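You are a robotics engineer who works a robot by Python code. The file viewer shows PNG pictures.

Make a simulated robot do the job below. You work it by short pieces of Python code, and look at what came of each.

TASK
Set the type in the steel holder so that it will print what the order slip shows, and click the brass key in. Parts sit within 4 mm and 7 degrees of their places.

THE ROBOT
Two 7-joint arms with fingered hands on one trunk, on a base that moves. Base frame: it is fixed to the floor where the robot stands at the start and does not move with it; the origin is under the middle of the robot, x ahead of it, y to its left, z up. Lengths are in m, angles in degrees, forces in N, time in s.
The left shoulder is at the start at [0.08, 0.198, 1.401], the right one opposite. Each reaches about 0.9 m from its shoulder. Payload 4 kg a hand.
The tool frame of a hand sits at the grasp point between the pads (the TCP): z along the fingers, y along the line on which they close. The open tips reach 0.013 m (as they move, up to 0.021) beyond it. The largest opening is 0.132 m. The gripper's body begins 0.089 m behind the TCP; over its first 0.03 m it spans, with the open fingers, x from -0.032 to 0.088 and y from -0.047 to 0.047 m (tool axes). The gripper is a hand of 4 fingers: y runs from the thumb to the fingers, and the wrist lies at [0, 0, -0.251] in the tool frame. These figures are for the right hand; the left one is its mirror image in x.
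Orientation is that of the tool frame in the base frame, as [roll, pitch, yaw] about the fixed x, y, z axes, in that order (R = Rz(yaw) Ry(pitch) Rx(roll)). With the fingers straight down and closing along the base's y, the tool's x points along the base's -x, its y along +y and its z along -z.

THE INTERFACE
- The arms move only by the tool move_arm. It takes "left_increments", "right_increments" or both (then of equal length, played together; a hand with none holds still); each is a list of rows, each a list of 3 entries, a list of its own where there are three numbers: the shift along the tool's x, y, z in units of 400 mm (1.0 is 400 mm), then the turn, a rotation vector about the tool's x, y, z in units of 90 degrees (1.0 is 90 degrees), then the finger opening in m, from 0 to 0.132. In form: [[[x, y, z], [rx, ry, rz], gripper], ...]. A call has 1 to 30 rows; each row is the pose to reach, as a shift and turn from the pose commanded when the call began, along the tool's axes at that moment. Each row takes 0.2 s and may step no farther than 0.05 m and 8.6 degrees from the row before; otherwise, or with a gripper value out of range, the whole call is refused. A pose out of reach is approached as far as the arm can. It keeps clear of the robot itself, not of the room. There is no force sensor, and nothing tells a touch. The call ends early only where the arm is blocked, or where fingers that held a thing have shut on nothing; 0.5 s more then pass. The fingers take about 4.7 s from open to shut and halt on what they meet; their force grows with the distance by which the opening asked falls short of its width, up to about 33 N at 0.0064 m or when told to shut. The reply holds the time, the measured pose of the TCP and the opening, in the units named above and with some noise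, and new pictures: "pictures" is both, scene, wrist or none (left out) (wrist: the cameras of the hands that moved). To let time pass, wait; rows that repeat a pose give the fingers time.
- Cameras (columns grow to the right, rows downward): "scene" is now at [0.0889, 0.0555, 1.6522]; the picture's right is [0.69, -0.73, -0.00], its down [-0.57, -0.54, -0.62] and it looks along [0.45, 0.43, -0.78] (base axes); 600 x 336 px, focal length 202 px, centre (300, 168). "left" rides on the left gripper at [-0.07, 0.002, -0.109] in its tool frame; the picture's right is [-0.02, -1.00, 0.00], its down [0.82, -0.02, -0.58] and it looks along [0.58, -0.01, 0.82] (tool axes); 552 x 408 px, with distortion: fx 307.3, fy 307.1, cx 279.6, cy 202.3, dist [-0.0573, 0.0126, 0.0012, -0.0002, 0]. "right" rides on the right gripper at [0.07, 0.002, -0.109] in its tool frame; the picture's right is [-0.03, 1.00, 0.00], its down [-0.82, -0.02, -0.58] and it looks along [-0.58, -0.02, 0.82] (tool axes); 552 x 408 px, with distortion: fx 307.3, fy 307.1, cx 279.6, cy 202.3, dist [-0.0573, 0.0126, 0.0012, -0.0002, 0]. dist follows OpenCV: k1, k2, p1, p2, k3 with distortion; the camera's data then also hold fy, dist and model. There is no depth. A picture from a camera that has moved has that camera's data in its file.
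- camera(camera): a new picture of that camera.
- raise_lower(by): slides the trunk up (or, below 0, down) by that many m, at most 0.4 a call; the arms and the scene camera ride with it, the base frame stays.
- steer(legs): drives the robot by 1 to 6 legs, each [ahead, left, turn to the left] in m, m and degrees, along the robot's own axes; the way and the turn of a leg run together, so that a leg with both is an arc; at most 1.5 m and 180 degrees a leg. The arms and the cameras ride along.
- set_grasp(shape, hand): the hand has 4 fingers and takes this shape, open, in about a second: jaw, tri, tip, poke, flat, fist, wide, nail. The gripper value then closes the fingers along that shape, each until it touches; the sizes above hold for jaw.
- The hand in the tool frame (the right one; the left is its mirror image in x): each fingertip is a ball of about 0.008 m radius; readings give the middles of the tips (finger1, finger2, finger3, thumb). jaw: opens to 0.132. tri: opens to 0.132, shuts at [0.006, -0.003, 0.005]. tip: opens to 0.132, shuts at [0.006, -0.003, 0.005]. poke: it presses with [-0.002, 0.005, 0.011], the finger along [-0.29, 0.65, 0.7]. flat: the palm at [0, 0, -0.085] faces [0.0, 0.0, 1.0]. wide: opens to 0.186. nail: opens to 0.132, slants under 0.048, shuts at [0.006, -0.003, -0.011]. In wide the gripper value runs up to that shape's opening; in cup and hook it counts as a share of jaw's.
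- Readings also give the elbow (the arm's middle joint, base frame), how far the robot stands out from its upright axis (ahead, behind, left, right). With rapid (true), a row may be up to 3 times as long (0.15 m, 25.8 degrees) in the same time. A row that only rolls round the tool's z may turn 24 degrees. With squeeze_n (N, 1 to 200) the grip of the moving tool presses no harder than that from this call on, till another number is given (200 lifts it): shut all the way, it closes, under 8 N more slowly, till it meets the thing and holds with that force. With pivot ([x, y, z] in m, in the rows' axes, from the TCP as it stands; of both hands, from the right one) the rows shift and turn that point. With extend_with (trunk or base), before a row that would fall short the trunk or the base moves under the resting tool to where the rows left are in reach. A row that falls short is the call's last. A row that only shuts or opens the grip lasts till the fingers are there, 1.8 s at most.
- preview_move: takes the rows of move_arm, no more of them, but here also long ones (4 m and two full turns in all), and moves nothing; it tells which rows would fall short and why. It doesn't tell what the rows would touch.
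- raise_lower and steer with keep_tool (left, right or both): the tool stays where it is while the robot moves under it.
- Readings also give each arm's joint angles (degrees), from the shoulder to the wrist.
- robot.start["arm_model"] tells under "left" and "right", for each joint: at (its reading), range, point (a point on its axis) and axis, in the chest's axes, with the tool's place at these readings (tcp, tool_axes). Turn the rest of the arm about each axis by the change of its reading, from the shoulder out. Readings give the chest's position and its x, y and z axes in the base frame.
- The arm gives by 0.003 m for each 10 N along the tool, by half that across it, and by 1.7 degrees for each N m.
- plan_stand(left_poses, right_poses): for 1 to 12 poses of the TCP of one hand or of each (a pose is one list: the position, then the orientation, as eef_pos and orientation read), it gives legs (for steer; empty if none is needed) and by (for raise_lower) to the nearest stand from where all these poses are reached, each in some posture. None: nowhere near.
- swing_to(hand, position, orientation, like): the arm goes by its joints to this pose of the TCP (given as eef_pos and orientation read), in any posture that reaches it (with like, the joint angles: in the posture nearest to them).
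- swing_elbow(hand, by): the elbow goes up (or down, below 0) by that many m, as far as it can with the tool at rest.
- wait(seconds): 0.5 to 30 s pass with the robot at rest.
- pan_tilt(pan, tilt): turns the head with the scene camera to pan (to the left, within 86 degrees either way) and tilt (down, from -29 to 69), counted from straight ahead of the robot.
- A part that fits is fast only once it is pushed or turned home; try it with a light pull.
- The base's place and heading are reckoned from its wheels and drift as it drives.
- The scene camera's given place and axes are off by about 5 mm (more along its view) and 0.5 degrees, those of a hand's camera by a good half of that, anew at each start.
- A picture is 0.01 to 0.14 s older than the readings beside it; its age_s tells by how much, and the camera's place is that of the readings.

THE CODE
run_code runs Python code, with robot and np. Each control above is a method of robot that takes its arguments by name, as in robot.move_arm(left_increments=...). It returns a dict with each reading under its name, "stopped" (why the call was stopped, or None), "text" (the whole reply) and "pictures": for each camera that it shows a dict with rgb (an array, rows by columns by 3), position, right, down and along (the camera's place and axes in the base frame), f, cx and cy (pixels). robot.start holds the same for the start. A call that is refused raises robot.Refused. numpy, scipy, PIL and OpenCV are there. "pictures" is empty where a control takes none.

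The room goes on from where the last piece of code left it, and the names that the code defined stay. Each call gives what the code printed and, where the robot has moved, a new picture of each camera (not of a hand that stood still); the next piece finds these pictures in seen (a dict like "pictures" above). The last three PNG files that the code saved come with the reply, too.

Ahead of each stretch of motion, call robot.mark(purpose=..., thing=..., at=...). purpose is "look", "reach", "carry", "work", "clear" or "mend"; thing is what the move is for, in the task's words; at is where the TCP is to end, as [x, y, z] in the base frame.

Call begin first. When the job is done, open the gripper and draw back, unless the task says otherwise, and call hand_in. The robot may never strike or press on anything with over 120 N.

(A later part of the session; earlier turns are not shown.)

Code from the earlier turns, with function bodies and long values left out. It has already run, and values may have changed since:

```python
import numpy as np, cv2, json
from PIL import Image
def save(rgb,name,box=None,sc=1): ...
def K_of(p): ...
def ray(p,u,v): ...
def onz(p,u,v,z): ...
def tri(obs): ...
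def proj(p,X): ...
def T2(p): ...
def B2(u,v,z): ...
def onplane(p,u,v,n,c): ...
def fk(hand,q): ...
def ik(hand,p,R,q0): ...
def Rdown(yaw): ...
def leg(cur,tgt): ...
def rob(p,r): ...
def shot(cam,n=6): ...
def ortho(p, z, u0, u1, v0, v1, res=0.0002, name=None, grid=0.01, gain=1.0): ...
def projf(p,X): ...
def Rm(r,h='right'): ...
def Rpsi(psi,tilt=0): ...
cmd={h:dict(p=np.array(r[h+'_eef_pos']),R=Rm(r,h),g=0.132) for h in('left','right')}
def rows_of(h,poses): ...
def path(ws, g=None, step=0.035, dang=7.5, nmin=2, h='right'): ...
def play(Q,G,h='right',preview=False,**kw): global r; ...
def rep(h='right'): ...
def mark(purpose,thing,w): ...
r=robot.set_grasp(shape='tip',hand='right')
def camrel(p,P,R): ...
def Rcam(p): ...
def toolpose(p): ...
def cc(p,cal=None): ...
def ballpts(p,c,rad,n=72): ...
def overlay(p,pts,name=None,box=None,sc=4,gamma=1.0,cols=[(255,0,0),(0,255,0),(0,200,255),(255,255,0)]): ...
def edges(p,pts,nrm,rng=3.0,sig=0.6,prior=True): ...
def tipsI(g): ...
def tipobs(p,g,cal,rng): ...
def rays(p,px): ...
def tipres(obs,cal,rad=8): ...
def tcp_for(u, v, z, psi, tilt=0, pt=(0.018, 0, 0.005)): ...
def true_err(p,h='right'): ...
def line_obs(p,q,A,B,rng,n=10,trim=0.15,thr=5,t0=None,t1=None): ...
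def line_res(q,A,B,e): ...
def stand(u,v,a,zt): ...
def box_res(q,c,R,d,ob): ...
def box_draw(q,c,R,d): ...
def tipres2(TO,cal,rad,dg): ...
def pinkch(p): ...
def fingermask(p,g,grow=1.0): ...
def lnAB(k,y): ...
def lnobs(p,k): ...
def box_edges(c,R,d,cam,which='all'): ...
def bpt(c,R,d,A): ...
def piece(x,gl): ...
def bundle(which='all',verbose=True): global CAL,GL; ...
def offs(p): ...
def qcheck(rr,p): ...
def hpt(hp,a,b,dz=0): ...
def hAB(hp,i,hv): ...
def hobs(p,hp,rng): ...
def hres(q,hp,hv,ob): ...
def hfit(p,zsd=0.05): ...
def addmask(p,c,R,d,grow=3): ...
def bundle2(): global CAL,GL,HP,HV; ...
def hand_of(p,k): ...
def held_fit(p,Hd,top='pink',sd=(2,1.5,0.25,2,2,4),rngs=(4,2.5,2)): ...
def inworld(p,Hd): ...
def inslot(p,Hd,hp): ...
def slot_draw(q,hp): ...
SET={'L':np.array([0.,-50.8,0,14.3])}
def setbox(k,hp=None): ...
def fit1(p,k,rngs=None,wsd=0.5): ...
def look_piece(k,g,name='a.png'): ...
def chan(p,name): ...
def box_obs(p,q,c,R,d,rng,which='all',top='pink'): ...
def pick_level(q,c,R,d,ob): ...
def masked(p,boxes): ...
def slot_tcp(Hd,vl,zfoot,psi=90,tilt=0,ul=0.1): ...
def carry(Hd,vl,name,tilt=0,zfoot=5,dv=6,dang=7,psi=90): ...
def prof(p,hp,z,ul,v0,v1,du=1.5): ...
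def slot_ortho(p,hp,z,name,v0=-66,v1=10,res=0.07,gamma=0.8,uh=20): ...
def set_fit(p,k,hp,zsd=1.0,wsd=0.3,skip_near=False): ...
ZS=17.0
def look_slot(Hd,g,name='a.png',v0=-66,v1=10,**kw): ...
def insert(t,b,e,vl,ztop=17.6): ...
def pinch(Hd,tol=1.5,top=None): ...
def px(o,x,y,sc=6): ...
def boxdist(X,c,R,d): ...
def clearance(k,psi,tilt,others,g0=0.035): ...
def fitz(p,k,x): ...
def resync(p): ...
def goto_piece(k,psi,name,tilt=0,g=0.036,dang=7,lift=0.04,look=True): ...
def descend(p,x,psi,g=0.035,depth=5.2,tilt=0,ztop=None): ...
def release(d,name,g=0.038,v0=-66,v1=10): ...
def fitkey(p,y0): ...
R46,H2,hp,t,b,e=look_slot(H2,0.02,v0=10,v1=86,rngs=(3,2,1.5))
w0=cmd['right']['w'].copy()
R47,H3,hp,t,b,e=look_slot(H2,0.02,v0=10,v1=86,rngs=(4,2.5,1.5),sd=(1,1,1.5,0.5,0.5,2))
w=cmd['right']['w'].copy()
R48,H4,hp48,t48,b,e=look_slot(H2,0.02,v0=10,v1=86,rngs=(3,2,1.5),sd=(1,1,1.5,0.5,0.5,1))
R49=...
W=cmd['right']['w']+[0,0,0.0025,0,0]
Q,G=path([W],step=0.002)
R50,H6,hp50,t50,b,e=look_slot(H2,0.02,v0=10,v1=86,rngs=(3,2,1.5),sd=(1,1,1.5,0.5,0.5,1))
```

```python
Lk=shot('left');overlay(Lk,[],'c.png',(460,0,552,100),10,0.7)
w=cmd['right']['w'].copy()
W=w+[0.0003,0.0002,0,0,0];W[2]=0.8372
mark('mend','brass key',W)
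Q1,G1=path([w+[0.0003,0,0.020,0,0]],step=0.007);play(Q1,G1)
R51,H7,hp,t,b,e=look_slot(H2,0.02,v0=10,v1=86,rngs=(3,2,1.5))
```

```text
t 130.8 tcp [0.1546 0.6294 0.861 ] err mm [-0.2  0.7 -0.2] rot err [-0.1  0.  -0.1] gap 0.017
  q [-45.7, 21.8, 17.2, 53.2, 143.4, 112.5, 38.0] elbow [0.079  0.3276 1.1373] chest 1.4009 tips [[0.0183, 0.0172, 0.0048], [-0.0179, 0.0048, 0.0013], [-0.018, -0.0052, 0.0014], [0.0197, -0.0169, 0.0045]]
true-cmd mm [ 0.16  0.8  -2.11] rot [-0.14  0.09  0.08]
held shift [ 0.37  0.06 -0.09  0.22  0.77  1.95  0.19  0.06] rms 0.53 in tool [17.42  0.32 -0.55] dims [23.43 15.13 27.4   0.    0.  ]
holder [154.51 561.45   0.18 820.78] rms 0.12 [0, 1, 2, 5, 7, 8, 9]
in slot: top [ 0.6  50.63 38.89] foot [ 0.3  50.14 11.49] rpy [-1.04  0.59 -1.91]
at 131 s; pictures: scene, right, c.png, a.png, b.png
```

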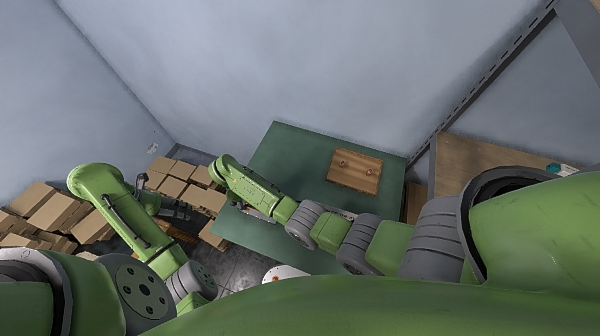

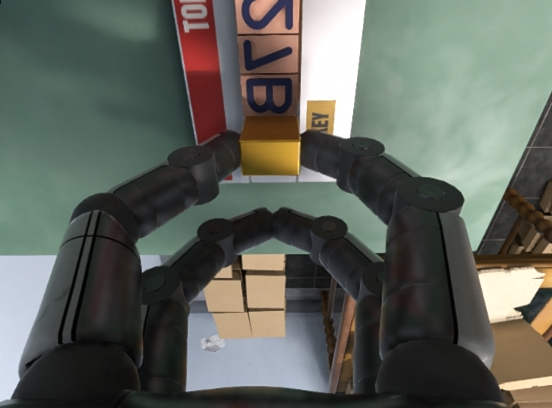

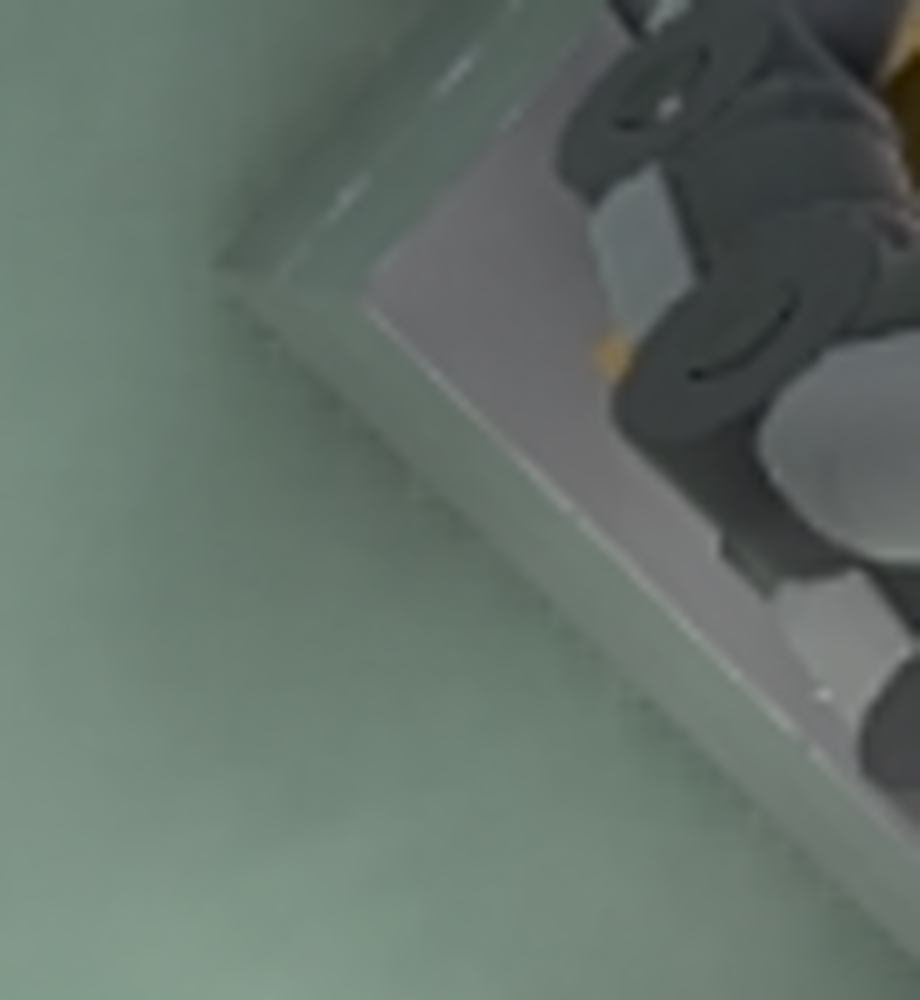

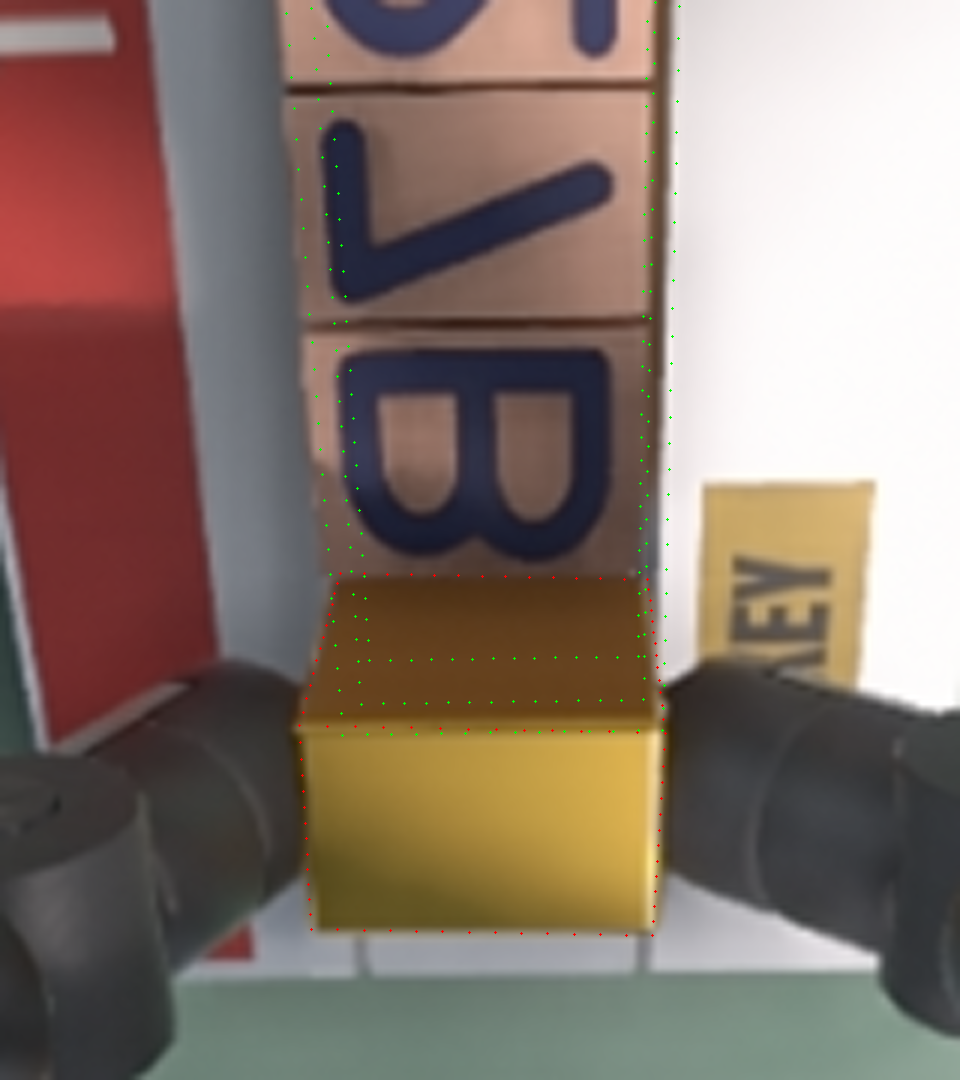

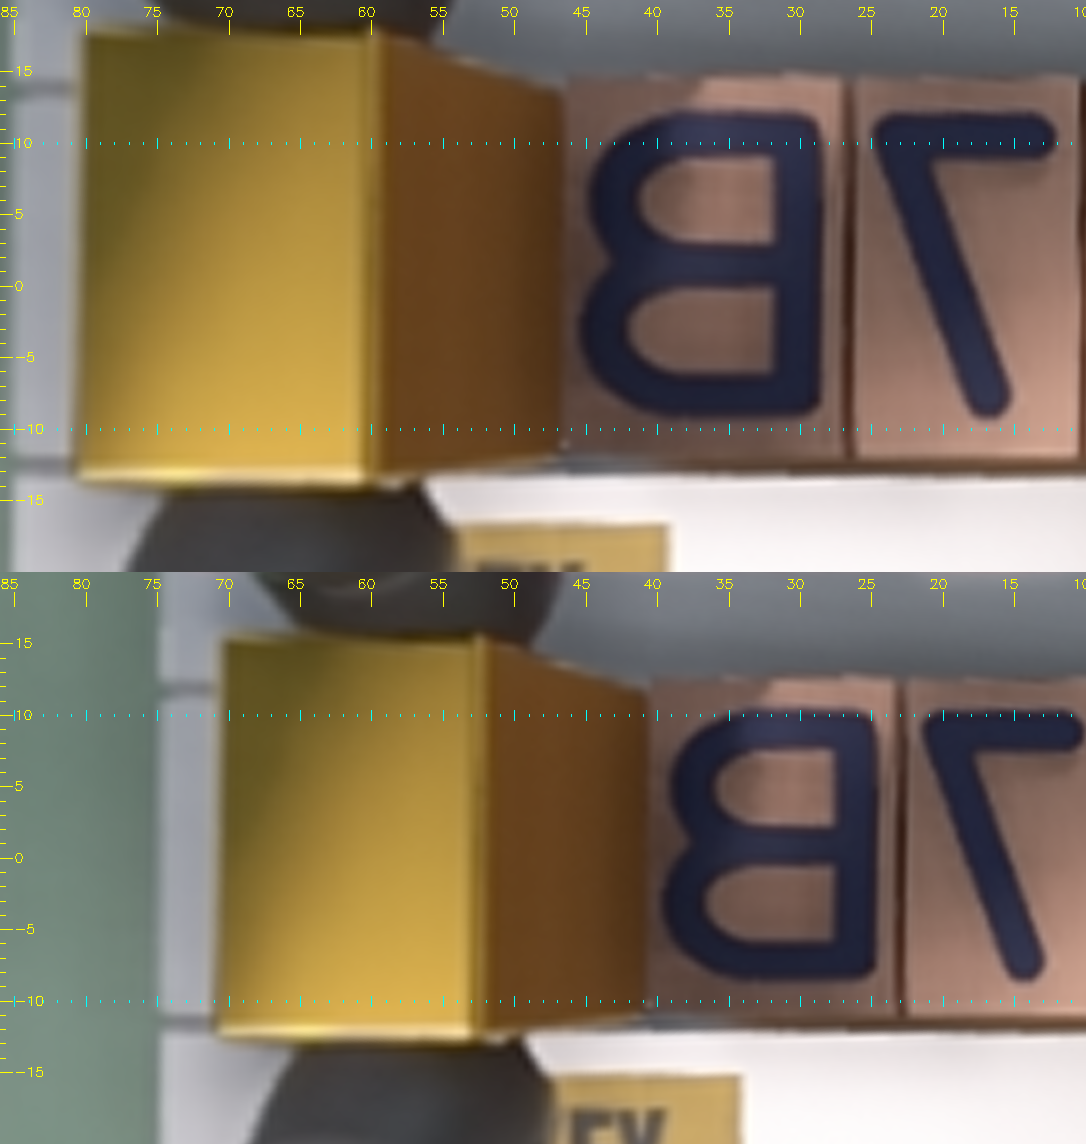

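```python
w=cmd['right']['w'].copy();W=w+[0.0001,0.0002,0,0,0];W[2]=0.8374
mark('mend','brass key',W)
Q,G=path([W],step=0.006);play(Q,G,squeeze_n=12)
R52,H8,hp,t,b,e=look_slot(H2,0.02,v0=10,v1=86,rngs=(3,2,1.5))
if b[2]<-9.5 and not r['stopped']:
    play([W,W],[0.032,0.032])
    R53=shot('right');true_err(R53);fingermask(R53,0.032)
    SET['K']=np.array([0.1,51,0,15.5])
    R53=masked(R53,[setbox(k) for k in SET]);hp53,hob,rms=hfit(R53,2);print(hp53,rms,[i for i,e in hob])
    Image.fromarray(np.vstack([slot_ortho(R48,hp48,ZS,None,10,86),slot_ortho(R53,hp53,ZS,None,10,86)])).save('b.png')
    overlay(R53,[],'a.png',(180,60,370,230),6,0.7)
```

```text
t 132.5 tcp [0.1538 0.6282 0.8376] err mm [-1.1 -0.7  0.2] rot err [-0.1  0.  -0.1] gap 0.0162
  q [-45.7, 23.7, 13.7, 50.7, 146.2, 106.8, 40.9] elbow [0.0802 0.3311 1.1377] chest 1.401 tips [[0.0176, 0.0179, 0.005], [-0.0177, 0.0061, 0.0011], [-0.0179, -0.0066, -0.0005], [0.0181, -0.017, 0.0047]]
true-cmd mm [ 0.32 -0.33  1.04] rot [-0.09 -0.04 -0.06]
held shift [ 0.23  0.33  0.13 -1.11  0.03  0.83  0.34 -0.11] rms 0.52 in tool [17.29  0.58 -0.34] dims [23.26 15.29 27.4   0.    0.  ]
holder [154.94 560.77   0.23 822.71] rms 0.15 [0, 1, 2, 3, 9]
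in slot: top [ 0.24 50.5  16.06] foot [ -0.67  50.42 -11.33] rpy [-0.2  1.9 -0.7]
t 134.2 tcp [0.1537 0.6281 0.8377] err mm [-1.2 -0.8  0.3] rot err [-0.1  0.  -0.1] gap 0.0342
  q [-45.7, 23.8, 13.7, 50.6, 146.2, 106.8, 40.8] elbow [0.0802 0.3311 1.1377] chest 1.4009 tips [[0.0177, 0.028, 0.0049], [-0.0179, 0.0233, 0.0055], [-0.0176, -0.023, 0.0055], [0.0179, -0.0243, 0.0047]]
true-cmd mm [ 0.18 -0.33  1.12] rot [-0.11 -0.02 -0.06]
[154.9009 560.8439   0.2635 822.7329] 0.1692618271153347 [0, 1, 2, 3, 5, 7, 9]
at 134 s; pictures: scene, right, b.png, a.png
```

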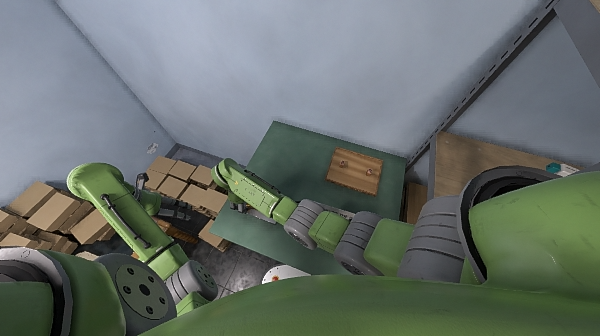

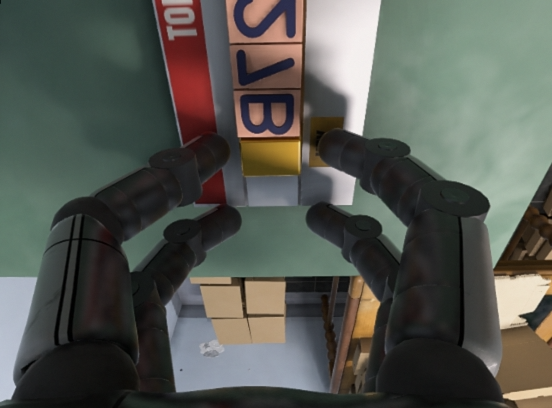

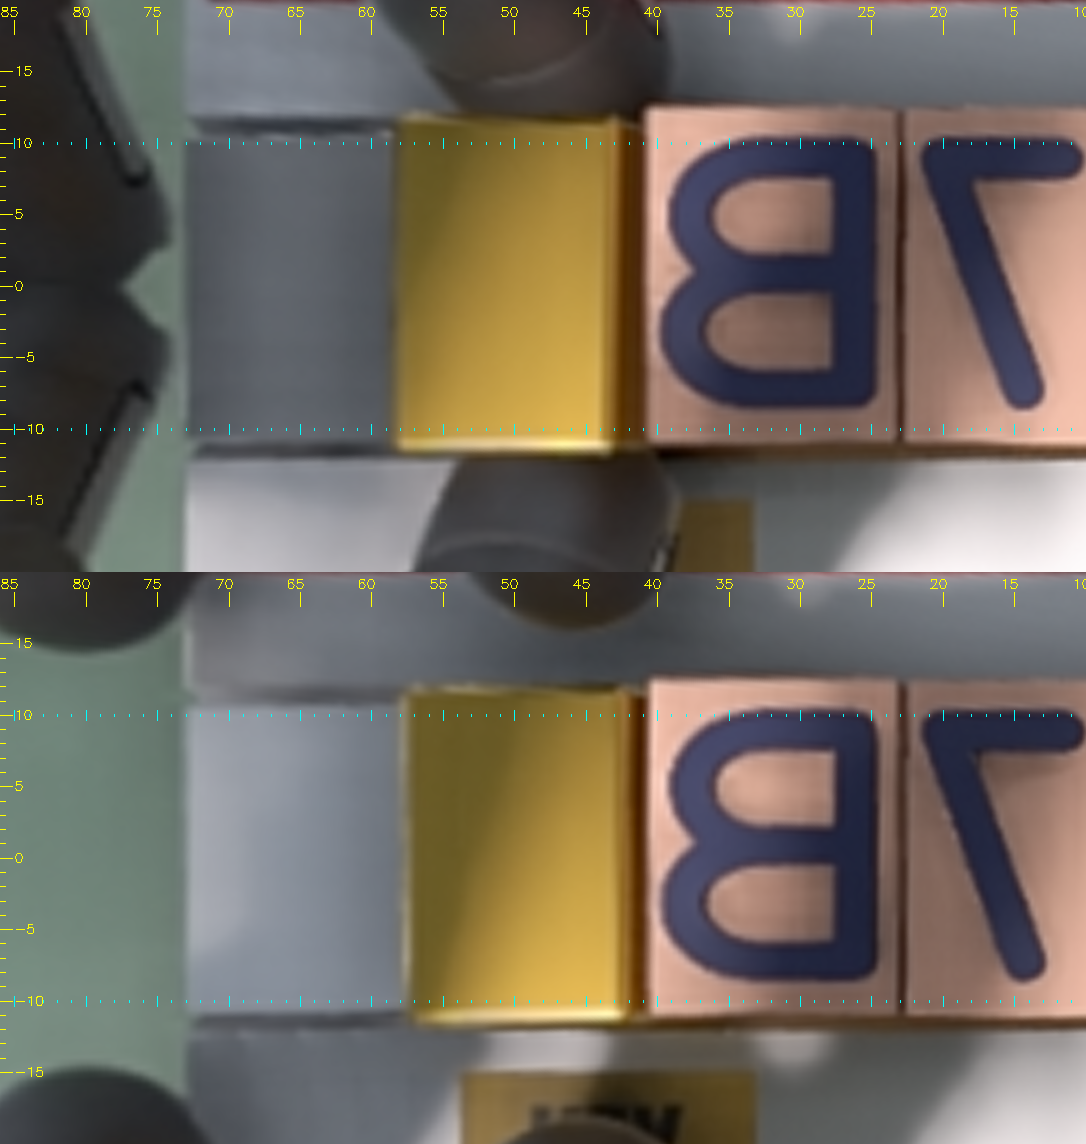

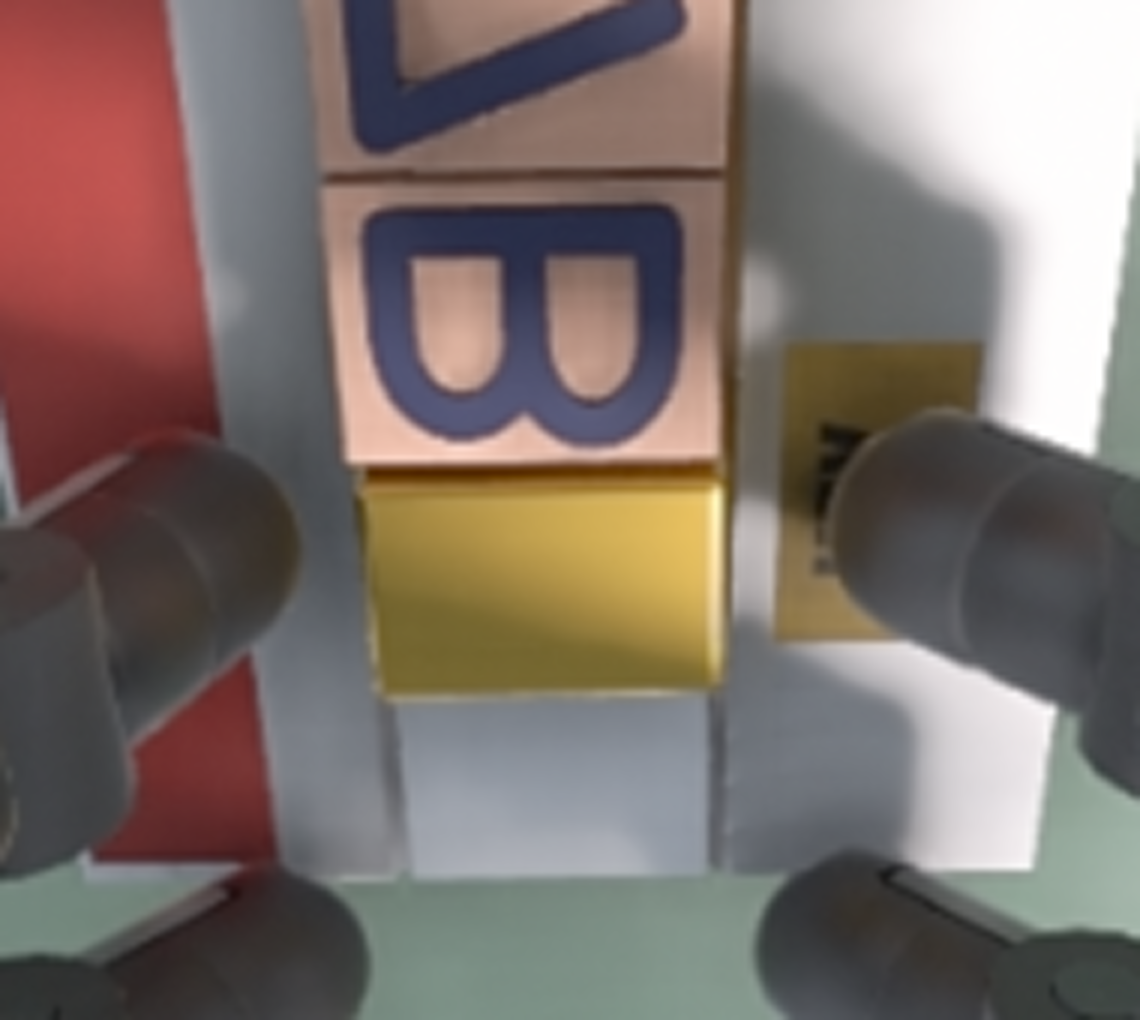

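```python
w=cmd['right']['w'].copy();W=w+[0.0002,0.0008,0.019,0,0]
mark('work','brass key',w+[0,0,0.011,0,0])
Q,G=path([W],g=0.036,step=0.012);play(Q,G)
if not r['stopped']:
    play([W],[0.0],squeeze_n=200)
def hand_in_slot(name='a.png',g=0.0):
    p=shot('right');true_err(p);fingermask(p,g);p=masked(p,[setbox(k) for k in SET]);hp,hob,rms=hfit(p,2);print('holder',hp.round(2),round(rms,2),[i for i,e in hob])
    P,R=toolpose(p);hc,hR=stand(*hp)
    print('tcp in slot',(hR.T@(P-hc)*1000).round(2),'tips',[(hR.T@(P+R@np.array(t)-hc)*1000).round(1) for t in r['right_fingertips']])
    overlay(p,[],name,(180,40,370,240),5,0.7);return p,hp
R54,hp54=hand_in_slot()
```

```text
t 135.1 tcp [0.1558 0.6289 0.8569] err mm [ 0.7 -0.8  0.5] rot err [ 0.   0.  -0.1] gap 0.0369
  q [-45.7, 22.2, 16.5, 52.7, 143.9, 111.3, 38.6] elbow [0.08   0.3251 1.1347] chest 1.4009 tips [[0.018, 0.0256, 0.0049], [-0.0178, 0.0261, 0.0058], [-0.0176, -0.0261, 0.0046], [0.0182, -0.0264, 0.0056]]
t 137.0 tcp [0.1558 0.6291 0.8568] err mm [ 0.7 -0.6  0.4] rot err [-0.1  0.  -0.1] gap 0.0
  q [-45.7, 22.3, 16.4, 52.6, 144.0, 111.3, 38.6] elbow [0.0815 0.3284 1.1395] chest 1.4009 tips [[0.0183, 0.0072, 0.0068], [-0.0177, 0.0062, 0.0058], [-0.018, -0.008, 0.0064], [0.0175, -0.0056, 0.006]]
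true-cmd mm [ 0.27 -0.84 -1.47] rot [-0.2   0.14 -0.02]
holder [154.52 560.37   0.23 821.15] 0.11 [0, 1, 2, 5, 7, 8, 9]
tcp in slot [ 1.12 68.49 33.78] tips [array([-5.8, 50.1, 27. ]), array([-5.4, 86.1, 28. ]), array([ 8.8, 86.6, 27.3]), array([ 7. , 51.1, 27.8])]
at 137 s; pictures: scene, right, a.png
```

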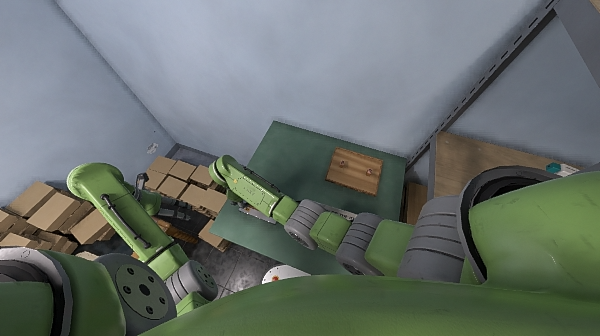

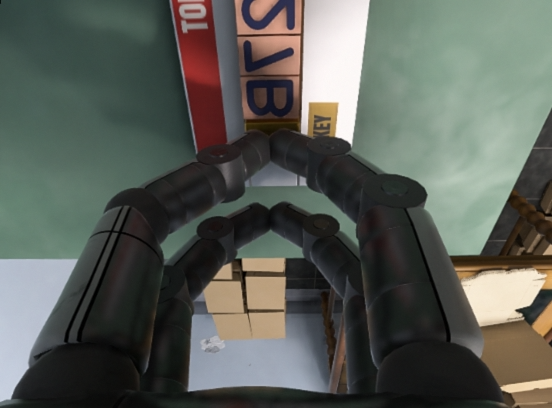

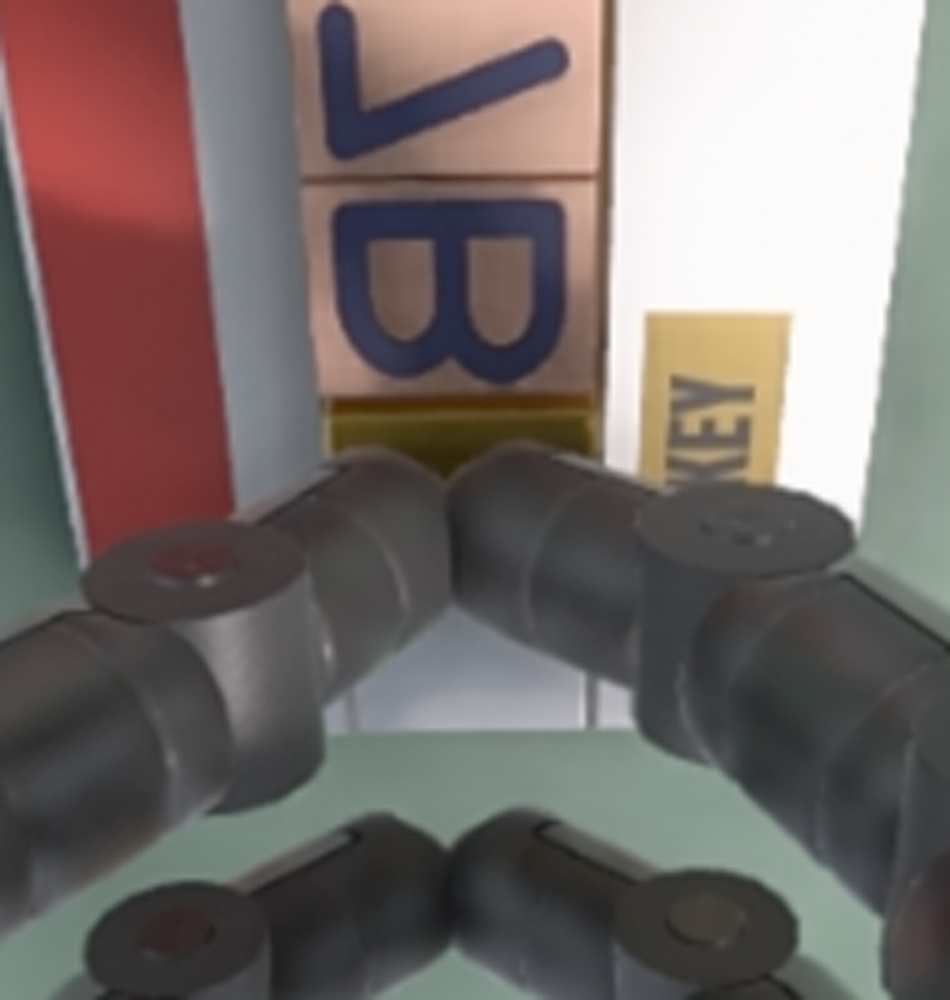

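```python
w=cmd['right']['w'].copy();W=w+[-0.0004,0.0005,-0.015,0,0]
mark('work','brass key',w+[-0.0004,0.0005,-0.006,0,0])
Q,G=path([W],step=0.003);play(Q,G)
R55,hp55=hand_in_slot()
```

```text
t 138.8 tcp [0.1558 0.6308 0.8523] err mm [ 1.1  0.6 10.9] rot err [-0.1  0.3  0.1] gap 0.0
  q [-45.8, 24.4, 14.7, 50.5, 144.8, 109.3, 39.8] elbow [0.0828 0.3367 1.1422] chest 1.4023 tips [[0.0176, 0.0047, 0.004], [-0.0177, 0.0026, 0.0039], [-0.0177, -0.006, 0.0041], [0.0193, -0.0035, 0.0035]]
true-cmd mm [ 0.11  0.85 10.05] rot [-0.02  0.28  0.11]
holder [154.47 561.13   0.26 822.  ] 0.12 [0, 1, 2, 5, 7, 8, 9]
tcp in slot [ 0.65 69.92 29.45] tips [array([-3.8, 52.2, 25.5]), array([-2.2, 87.6, 25.5]), array([ 6.4, 87.7, 25.3]), array([ 4.4, 50.6, 26. ])]
at 139 s; pictures: scene, right, a.png
```

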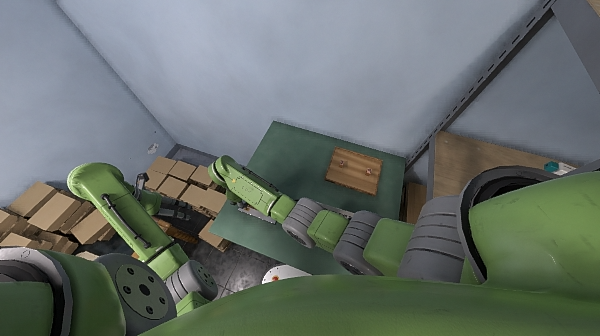

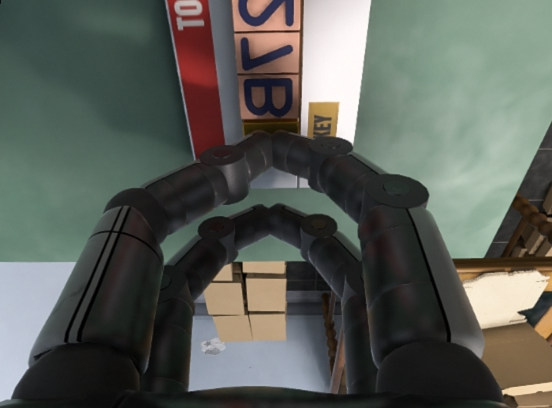

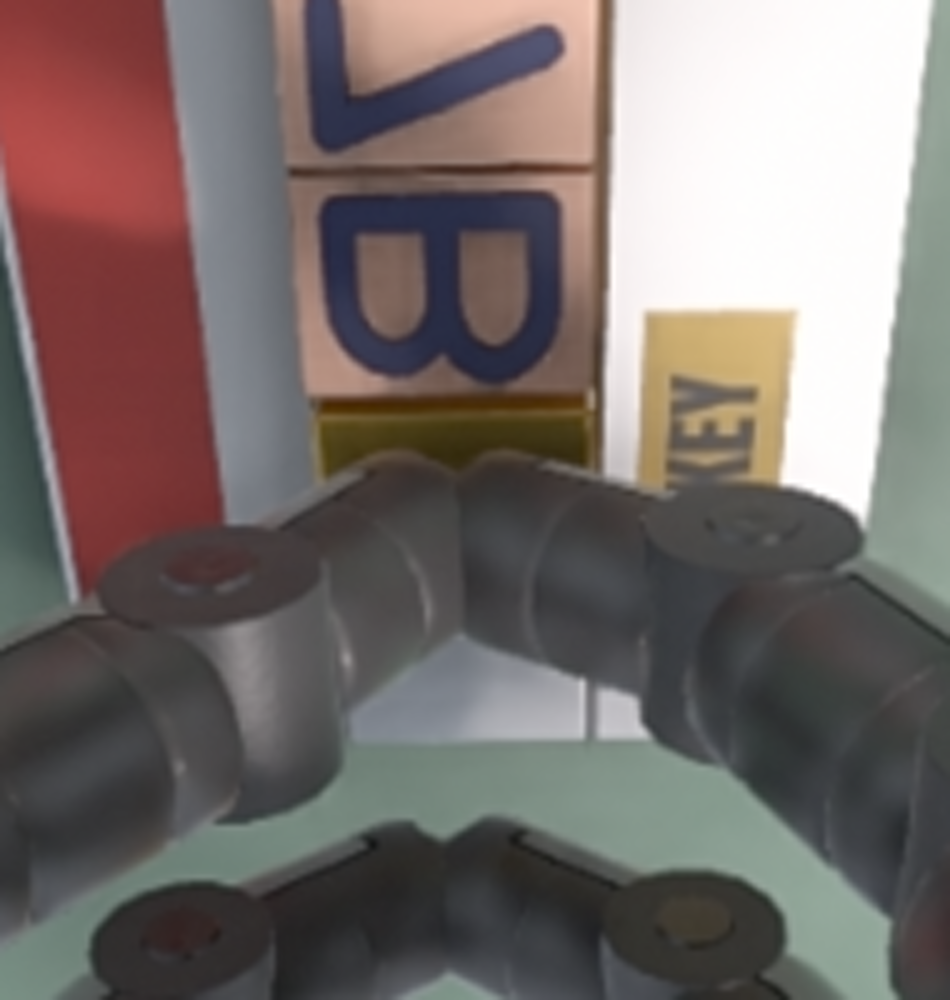

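```python
w=cmd['right']['w'].copy();Wu=w.copy();Wu[2]=0.857;Wg=np.array([0.1549,0.6289,0.8386,w[3],0])
mark('reach','brass key',Wg)
Q,G=path([Wu],step=0.008);play(list(Q)+[Wu],list(G)+[0.034])
print(r['right_finger_gap'])
if not r['stopped'] and r['right_finger_gap']>0.031:
    Q,G=path([Wg],step=0.008);play(Q,G)
R56,hp56=hand_in_slot(g=0.034)
Image.fromarray(np.vstack([slot_ortho(R53,hp53,ZS,None,10,86),slot_ortho(R56,hp56,ZS,None,10,86)])).save('b.png')
```

```text
t 140.6 tcp [0.154  0.6303 0.8578] err mm [-0.7  0.1  0.8] rot err [-0.1 -0.   0. ] gap 0.0336
  q [-45.9, 22.4, 16.5, 52.5, 143.9, 111.5, 38.7] elbow [0.0824 0.3321 1.1395] chest 1.4014 tips [[0.0179, 0.0248, 0.0046], [-0.0184, 0.0246, 0.0049], [-0.0177, -0.0246, 0.0051], [0.0192, -0.0249, 0.0052]]
0.0336
t 141.6 tcp [0.1542 0.6283 0.8385] err mm [-0.7 -0.6 -0.1] rot err [-0.2  0.1 -0.1] gap 0.0342
  q [-45.8, 23.6, 13.9, 50.8, 146.0, 107.2, 40.8] elbow [0.0819 0.329  1.1358] chest 1.4014 tips [[0.0179, 0.0248, 0.0046], [-0.0184, 0.0246, 0.0049], [-0.0177, -0.0246, 0.0051], [0.0192, -0.0249, 0.0052]]
true-cmd mm [-1.78 -0.92  0.31] rot [-0.2   0.15 -0.08]
holder [153.71 560.32   0.24 822.17] 0.18 [0, 1, 2, 3, 5, 7, 9]
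tcp in slot [-0.31 67.66 16.74] tips [array([-24.8,  49.3,  12.3]), array([-25.2,  85.6,  11.9]), array([24. , 85.8, 11.5]), array([24.9, 48.9, 11.5])]
at 142 s; pictures: scene, right, a.png, b.png
```

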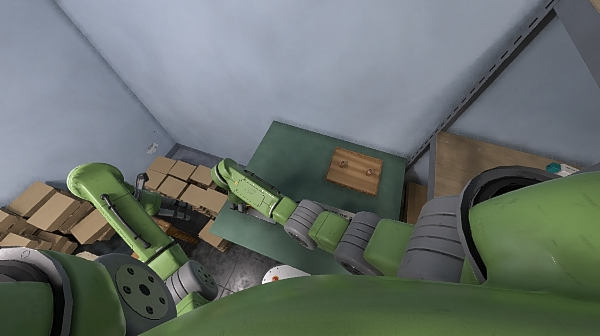

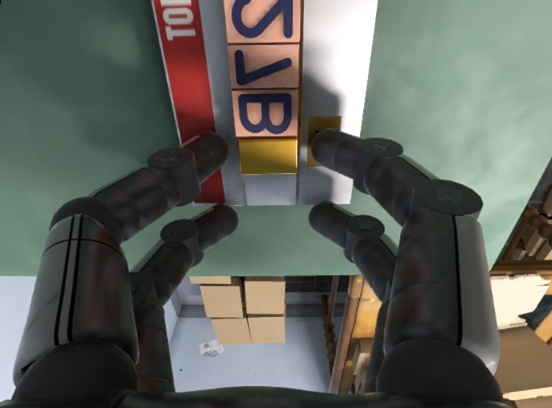

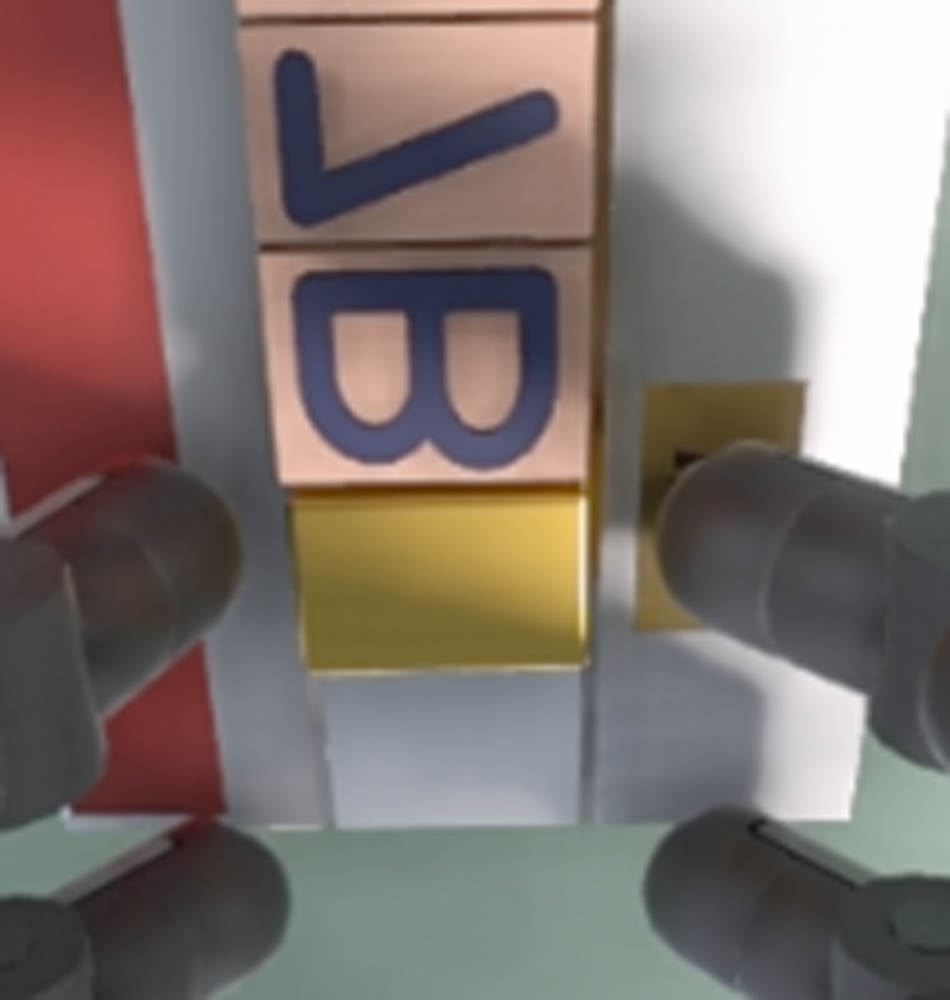

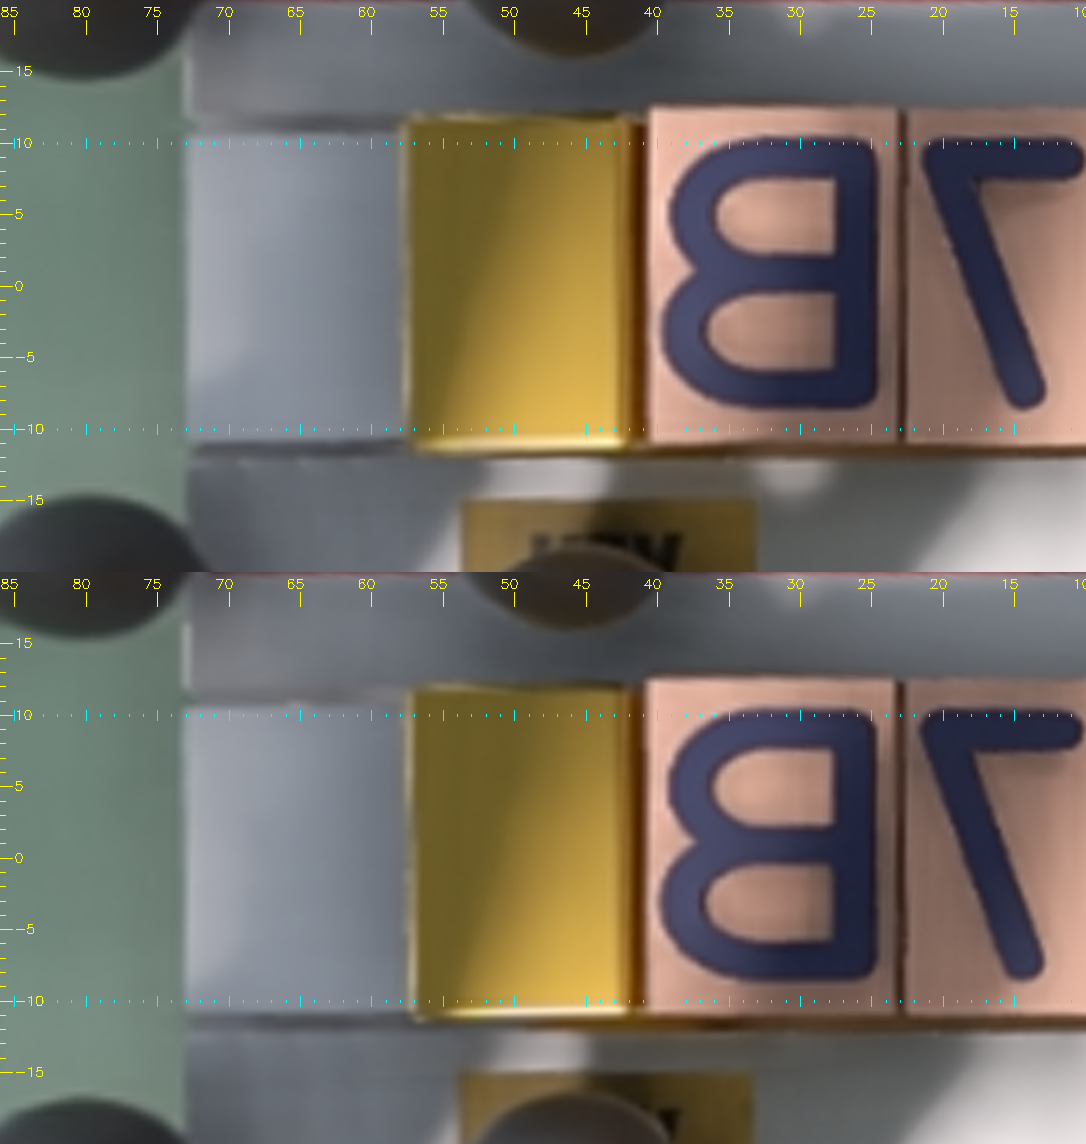

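```python
W=cmd['right']['w']+[0.0005,0.001,0,0,0]
mark('work','brass key',W+[0,0,0.0025,0,0])
play([W,W],[0.030,0.016],squeeze_n=4)
R57,hp57=hand_in_slot(g=0.02)
if not r['stopped'] and r['right_finger_gap']<0.0238:
    Q,G=path([W+[0,0,0.0025,0,0]],step=0.0015);play(Q,G)
    R58,hp58=hand_in_slot(g=0.02)
    Image.fromarray(np.hstack([overlay(p,[],None,(215,20,325,215),5,0.7) for p in(R57,R58)])).save('a.png')
    Image.fromarray(np.vstack([slot_ortho(R57,hp57,ZS,None,10,86),slot_ortho(R58,hp58,ZS,None,10,86)])).save('b.png')
```

```text
t 142.9 tcp [0.1548 0.6294 0.8381] err mm [-0.6 -0.5 -0.5] rot err [-0.2 -0.   0.1] gap 0.0204
  q [-45.8, 24.2, 13.6, 50.3, 146.2, 106.7, 41.0] elbow [0.081  0.3324 1.1417] chest 1.4014 tips [[0.0177, 0.0179, 0.0048], [-0.018, 0.012, 0.0036], [-0.0182, -0.0121, 0.0033], [0.0187, -0.018, 0.0046]]
true-cmd mm [-0.17  0.22  0.5 ] rot [-0.03  0.16 -0.06]
holder [155.24 561.     0.34 822.9 ] 0.2 [0, 1, 2, 3, 5, 9]
tcp in slot [ 0.4  69.12 16.2 ] tips [array([-17.3,  51.2,  11.5]), array([-11.9,  86.9,  12.6]), array([12.2, 87.5, 12.8]), array([18.7, 50.7, 11.6])]
t 143.7 tcp [0.1558 0.6294 0.8412] err mm [ 0.4 -0.5  0.1] rot err [-0.2 -0.1  0.1] gap 0.02
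  q [-45.7, 23.9, 14.0, 50.7, 146.0, 107.3, 40.6] elbow [0.081  0.3324 1.1417] chest 1.4014 tips [[0.0177, 0.0179, 0.0048], [-0.018, 0.012, 0.0036], [-0.0182, -0.0121, 0.0033], [0.0187, -0.018, 0.0046]]
true-cmd mm [0.45 1.98 0.42] rot [-0.12  0.06  0.07]
holder [154.65 562.13   0.11 822.79] 0.18 [0, 1, 2, 3, 5, 9]
tcp in slot [ 1.33 69.75 18.72] tips [array([-16.3,  51.8,  14. ]), array([-11. ,  87.6,  15.1]), array([13.1, 88.1, 15.4]), array([19.6, 51.3, 14.1])]
at 144 s; pictures: scene, right, a.png, b.png
```

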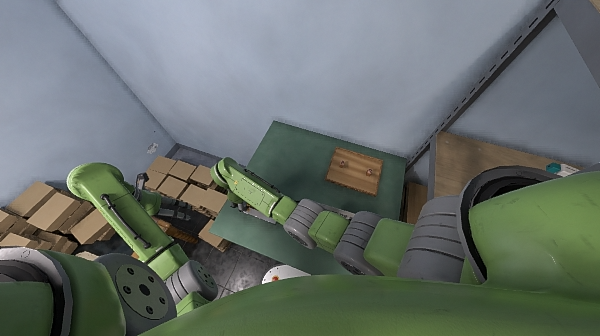

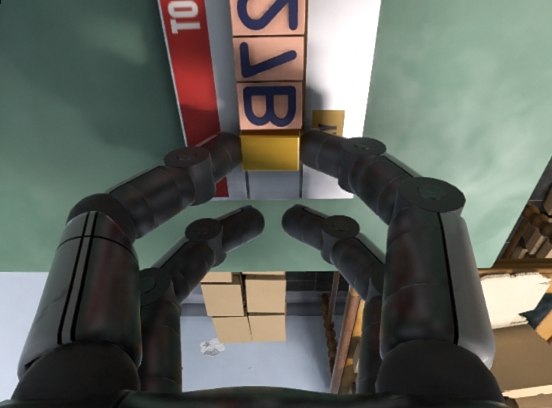

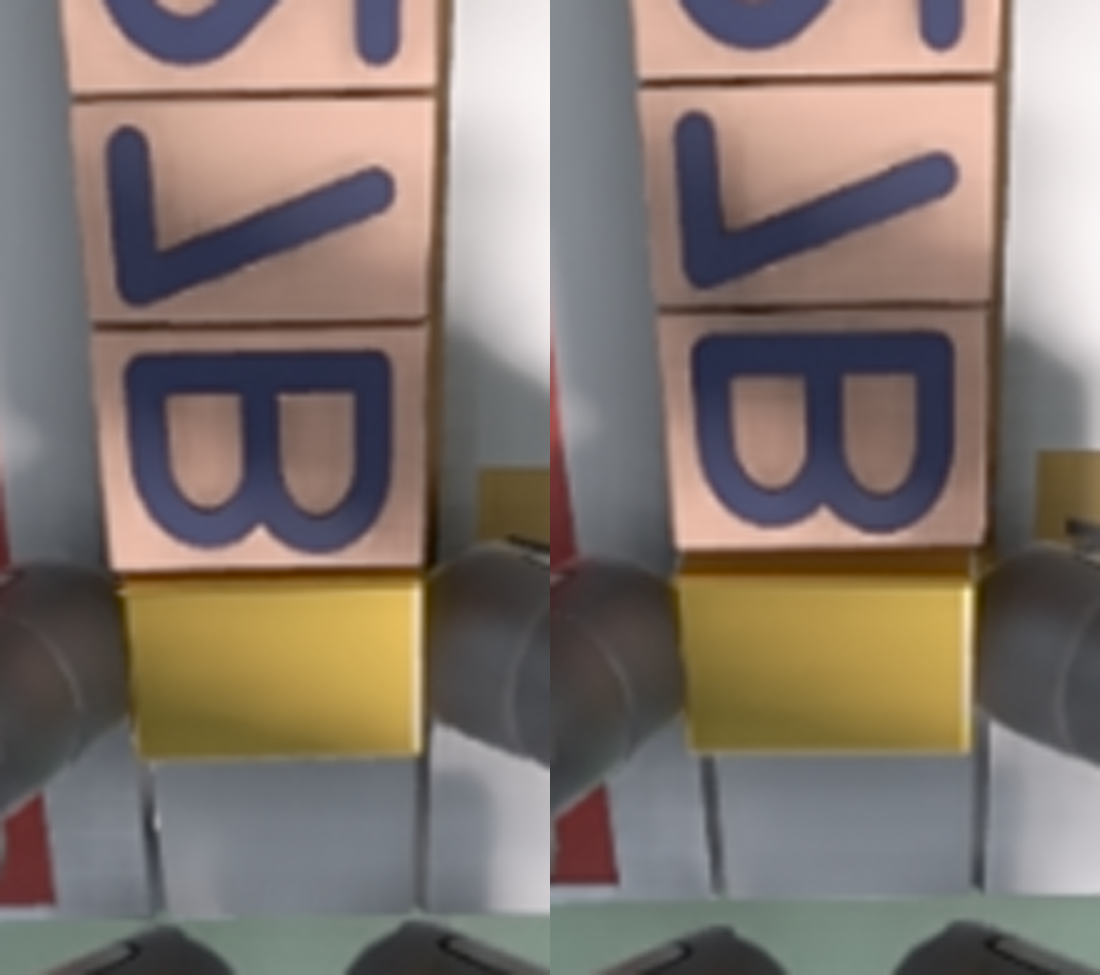

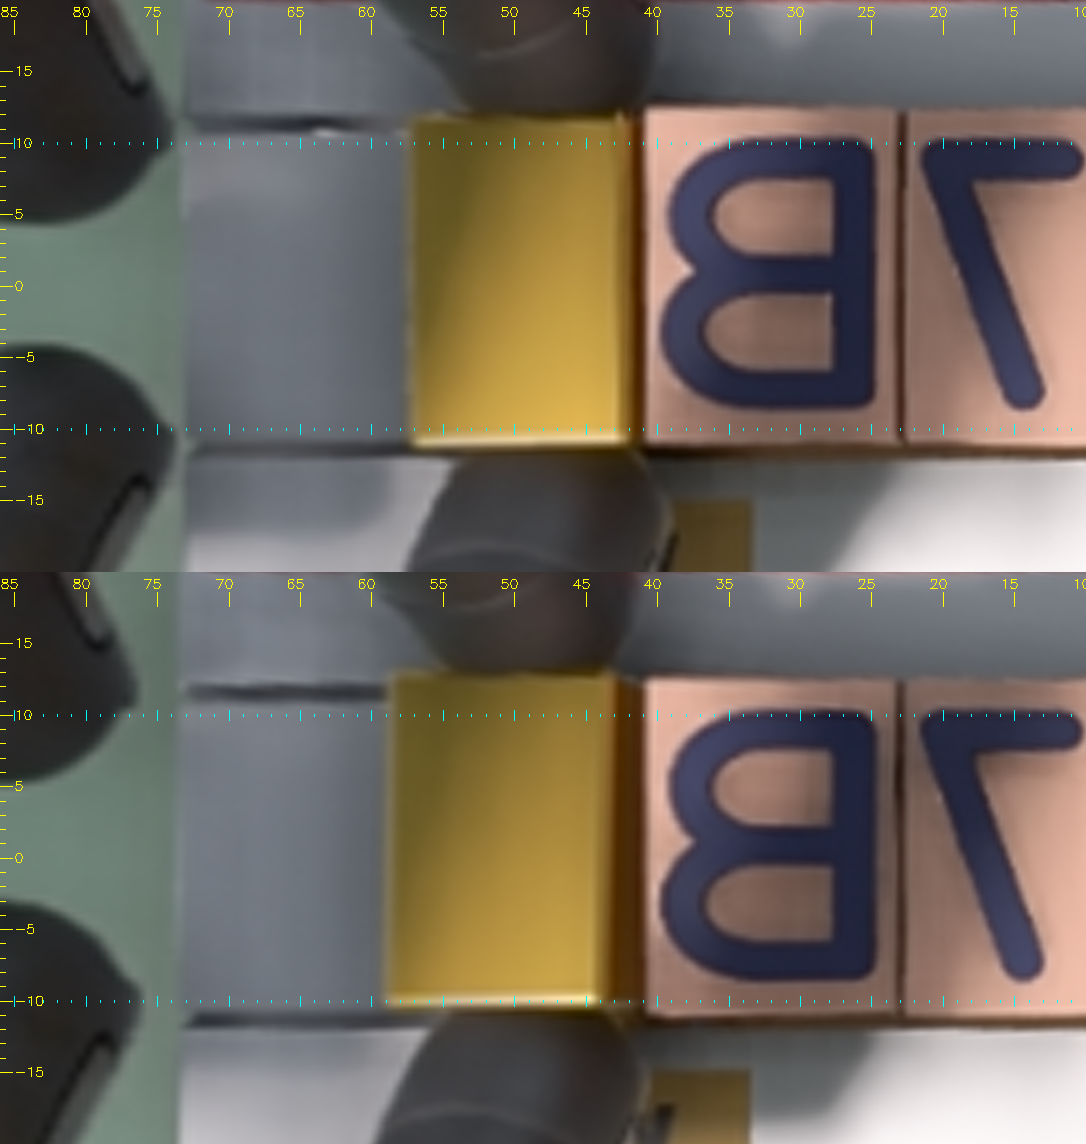

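```python
w=cmd['right']['w'].copy()
mark('mend','brass key',w+[0,0,0.022,0,0])
Q,G=path([w+[-0.0005,-0.0003,0.003,0,0]],step=0.0015);play(Q,G,squeeze_n=1.5)
R59,hp59=hand_in_slot(g=0.02)
Image.fromarray(np.hstack([overlay(p,[],None,(215,20,325,215),5,0.7) for p in(R58,R59)])).save('a.png')
def key_edges(p,hp,z=15.4):
    # silhouette of the key's top in slot coords on the plane z: two ends and the far side
    q=cc(p);pp={'rgb':p['rgb']};a=np.asarray(p['rgb'],float);yl={'rgb':np.stack([a[...,0]*.5+a[...,1]*.5-a[...,2]]*3,-1)};hc,hR=stand(*hp);out=[]
    for A,Bq,ax in(((12,47),(12,55),0),((-11.3,47),(-11.3,55),0),((-9,58.3),(9,58.3),1)):
        e=line_obs(yl,q,hpt(hp,*A,z),hpt(hp,*Bq,z),5,n=16,trim=0,thr=3)
        X=np.array([hR.T@(onz(q,*x,hc[2]+z/1000)-hc)*1000 for x in e]);out.append(np.median(X[:,ax]))
    yaw=-np.degrees(np.polyfit(X[:,0],X[:,1],1)[0])
    return dict(u=round((out[0]+out[1])/2,2),length=round(out[0]-out[1],2),far=round(out[2],2),yaw=round(yaw,2))
for n,p,h in(('48',R48,hp48),('53',R53,hp53),('56',R56,hp56),('57',R57,hp57),('58',R58,hp58),('59',R59,hp59)):print(n,key_edges(p,h))
```

```text
t 144.9 tcp [0.1556 0.6312 0.8449] err mm [0.7 1.6 0.8] rot err [-0.2 -0.   0.1] gap 0.0212
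  q [-45.8, 23.6, 14.5, 51.1, 145.6, 108.1, 40.2] elbow [0.0838 0.3323 1.139 ] chest 1.4014 tips [[0.0177, 0.0179, 0.0048], [-0.0178, 0.0151, 0.0037], [-0.018, -0.0155, 0.0042], [0.0187, -0.0183, 0.0053]]
true-cmd mm [-0.02  0.66  0.37] rot [-0.12  0.02  0.01]
holder [154.28 560.68   0.18 822.61] 0.13 [0, 1, 2, 3, 5, 8, 9]
tcp in slot [ 0.82 69.58 21.86] tips [array([-16.8,  51.6,  17.1]), array([-14.6,  87.1,  18.2]), array([16. , 87.8, 17.6]), array([19.4, 51.2, 16.5])]
48 {'u': np.float64(0.14), 'length': np.float64(23.52), 'far': np.float64(59.25), 'yaw': np.float64(0.24)}
53 {'u': np.float64(0.23), 'length': np.float64(23.98), 'far': np.float64(58.68), 'yaw': np.float64(-0.52)}
56 {'u': np.float64(0.85), 'length': np.float64(22.88), 'far': np.float64(58.35), 'yaw': np.float64(-0.81)}
57 {'u': np.float64(0.67), 'length': np.float64(22.9), 'far': np.float64(58.28), 'yaw': np.float64(-0.83)}
58 {'u': np.float64(1.5), 'length': np.float64(23.16), 'far': np.float64(59.88), 'yaw': np.float64(0.57)}
59 {'u': np.float64(1.42), 'length': np.float64(24.53), 'far': np.float64(57.55), 'yaw': np.float64(5.57)}
at 145 s; pictures: scene, right, a.png
```

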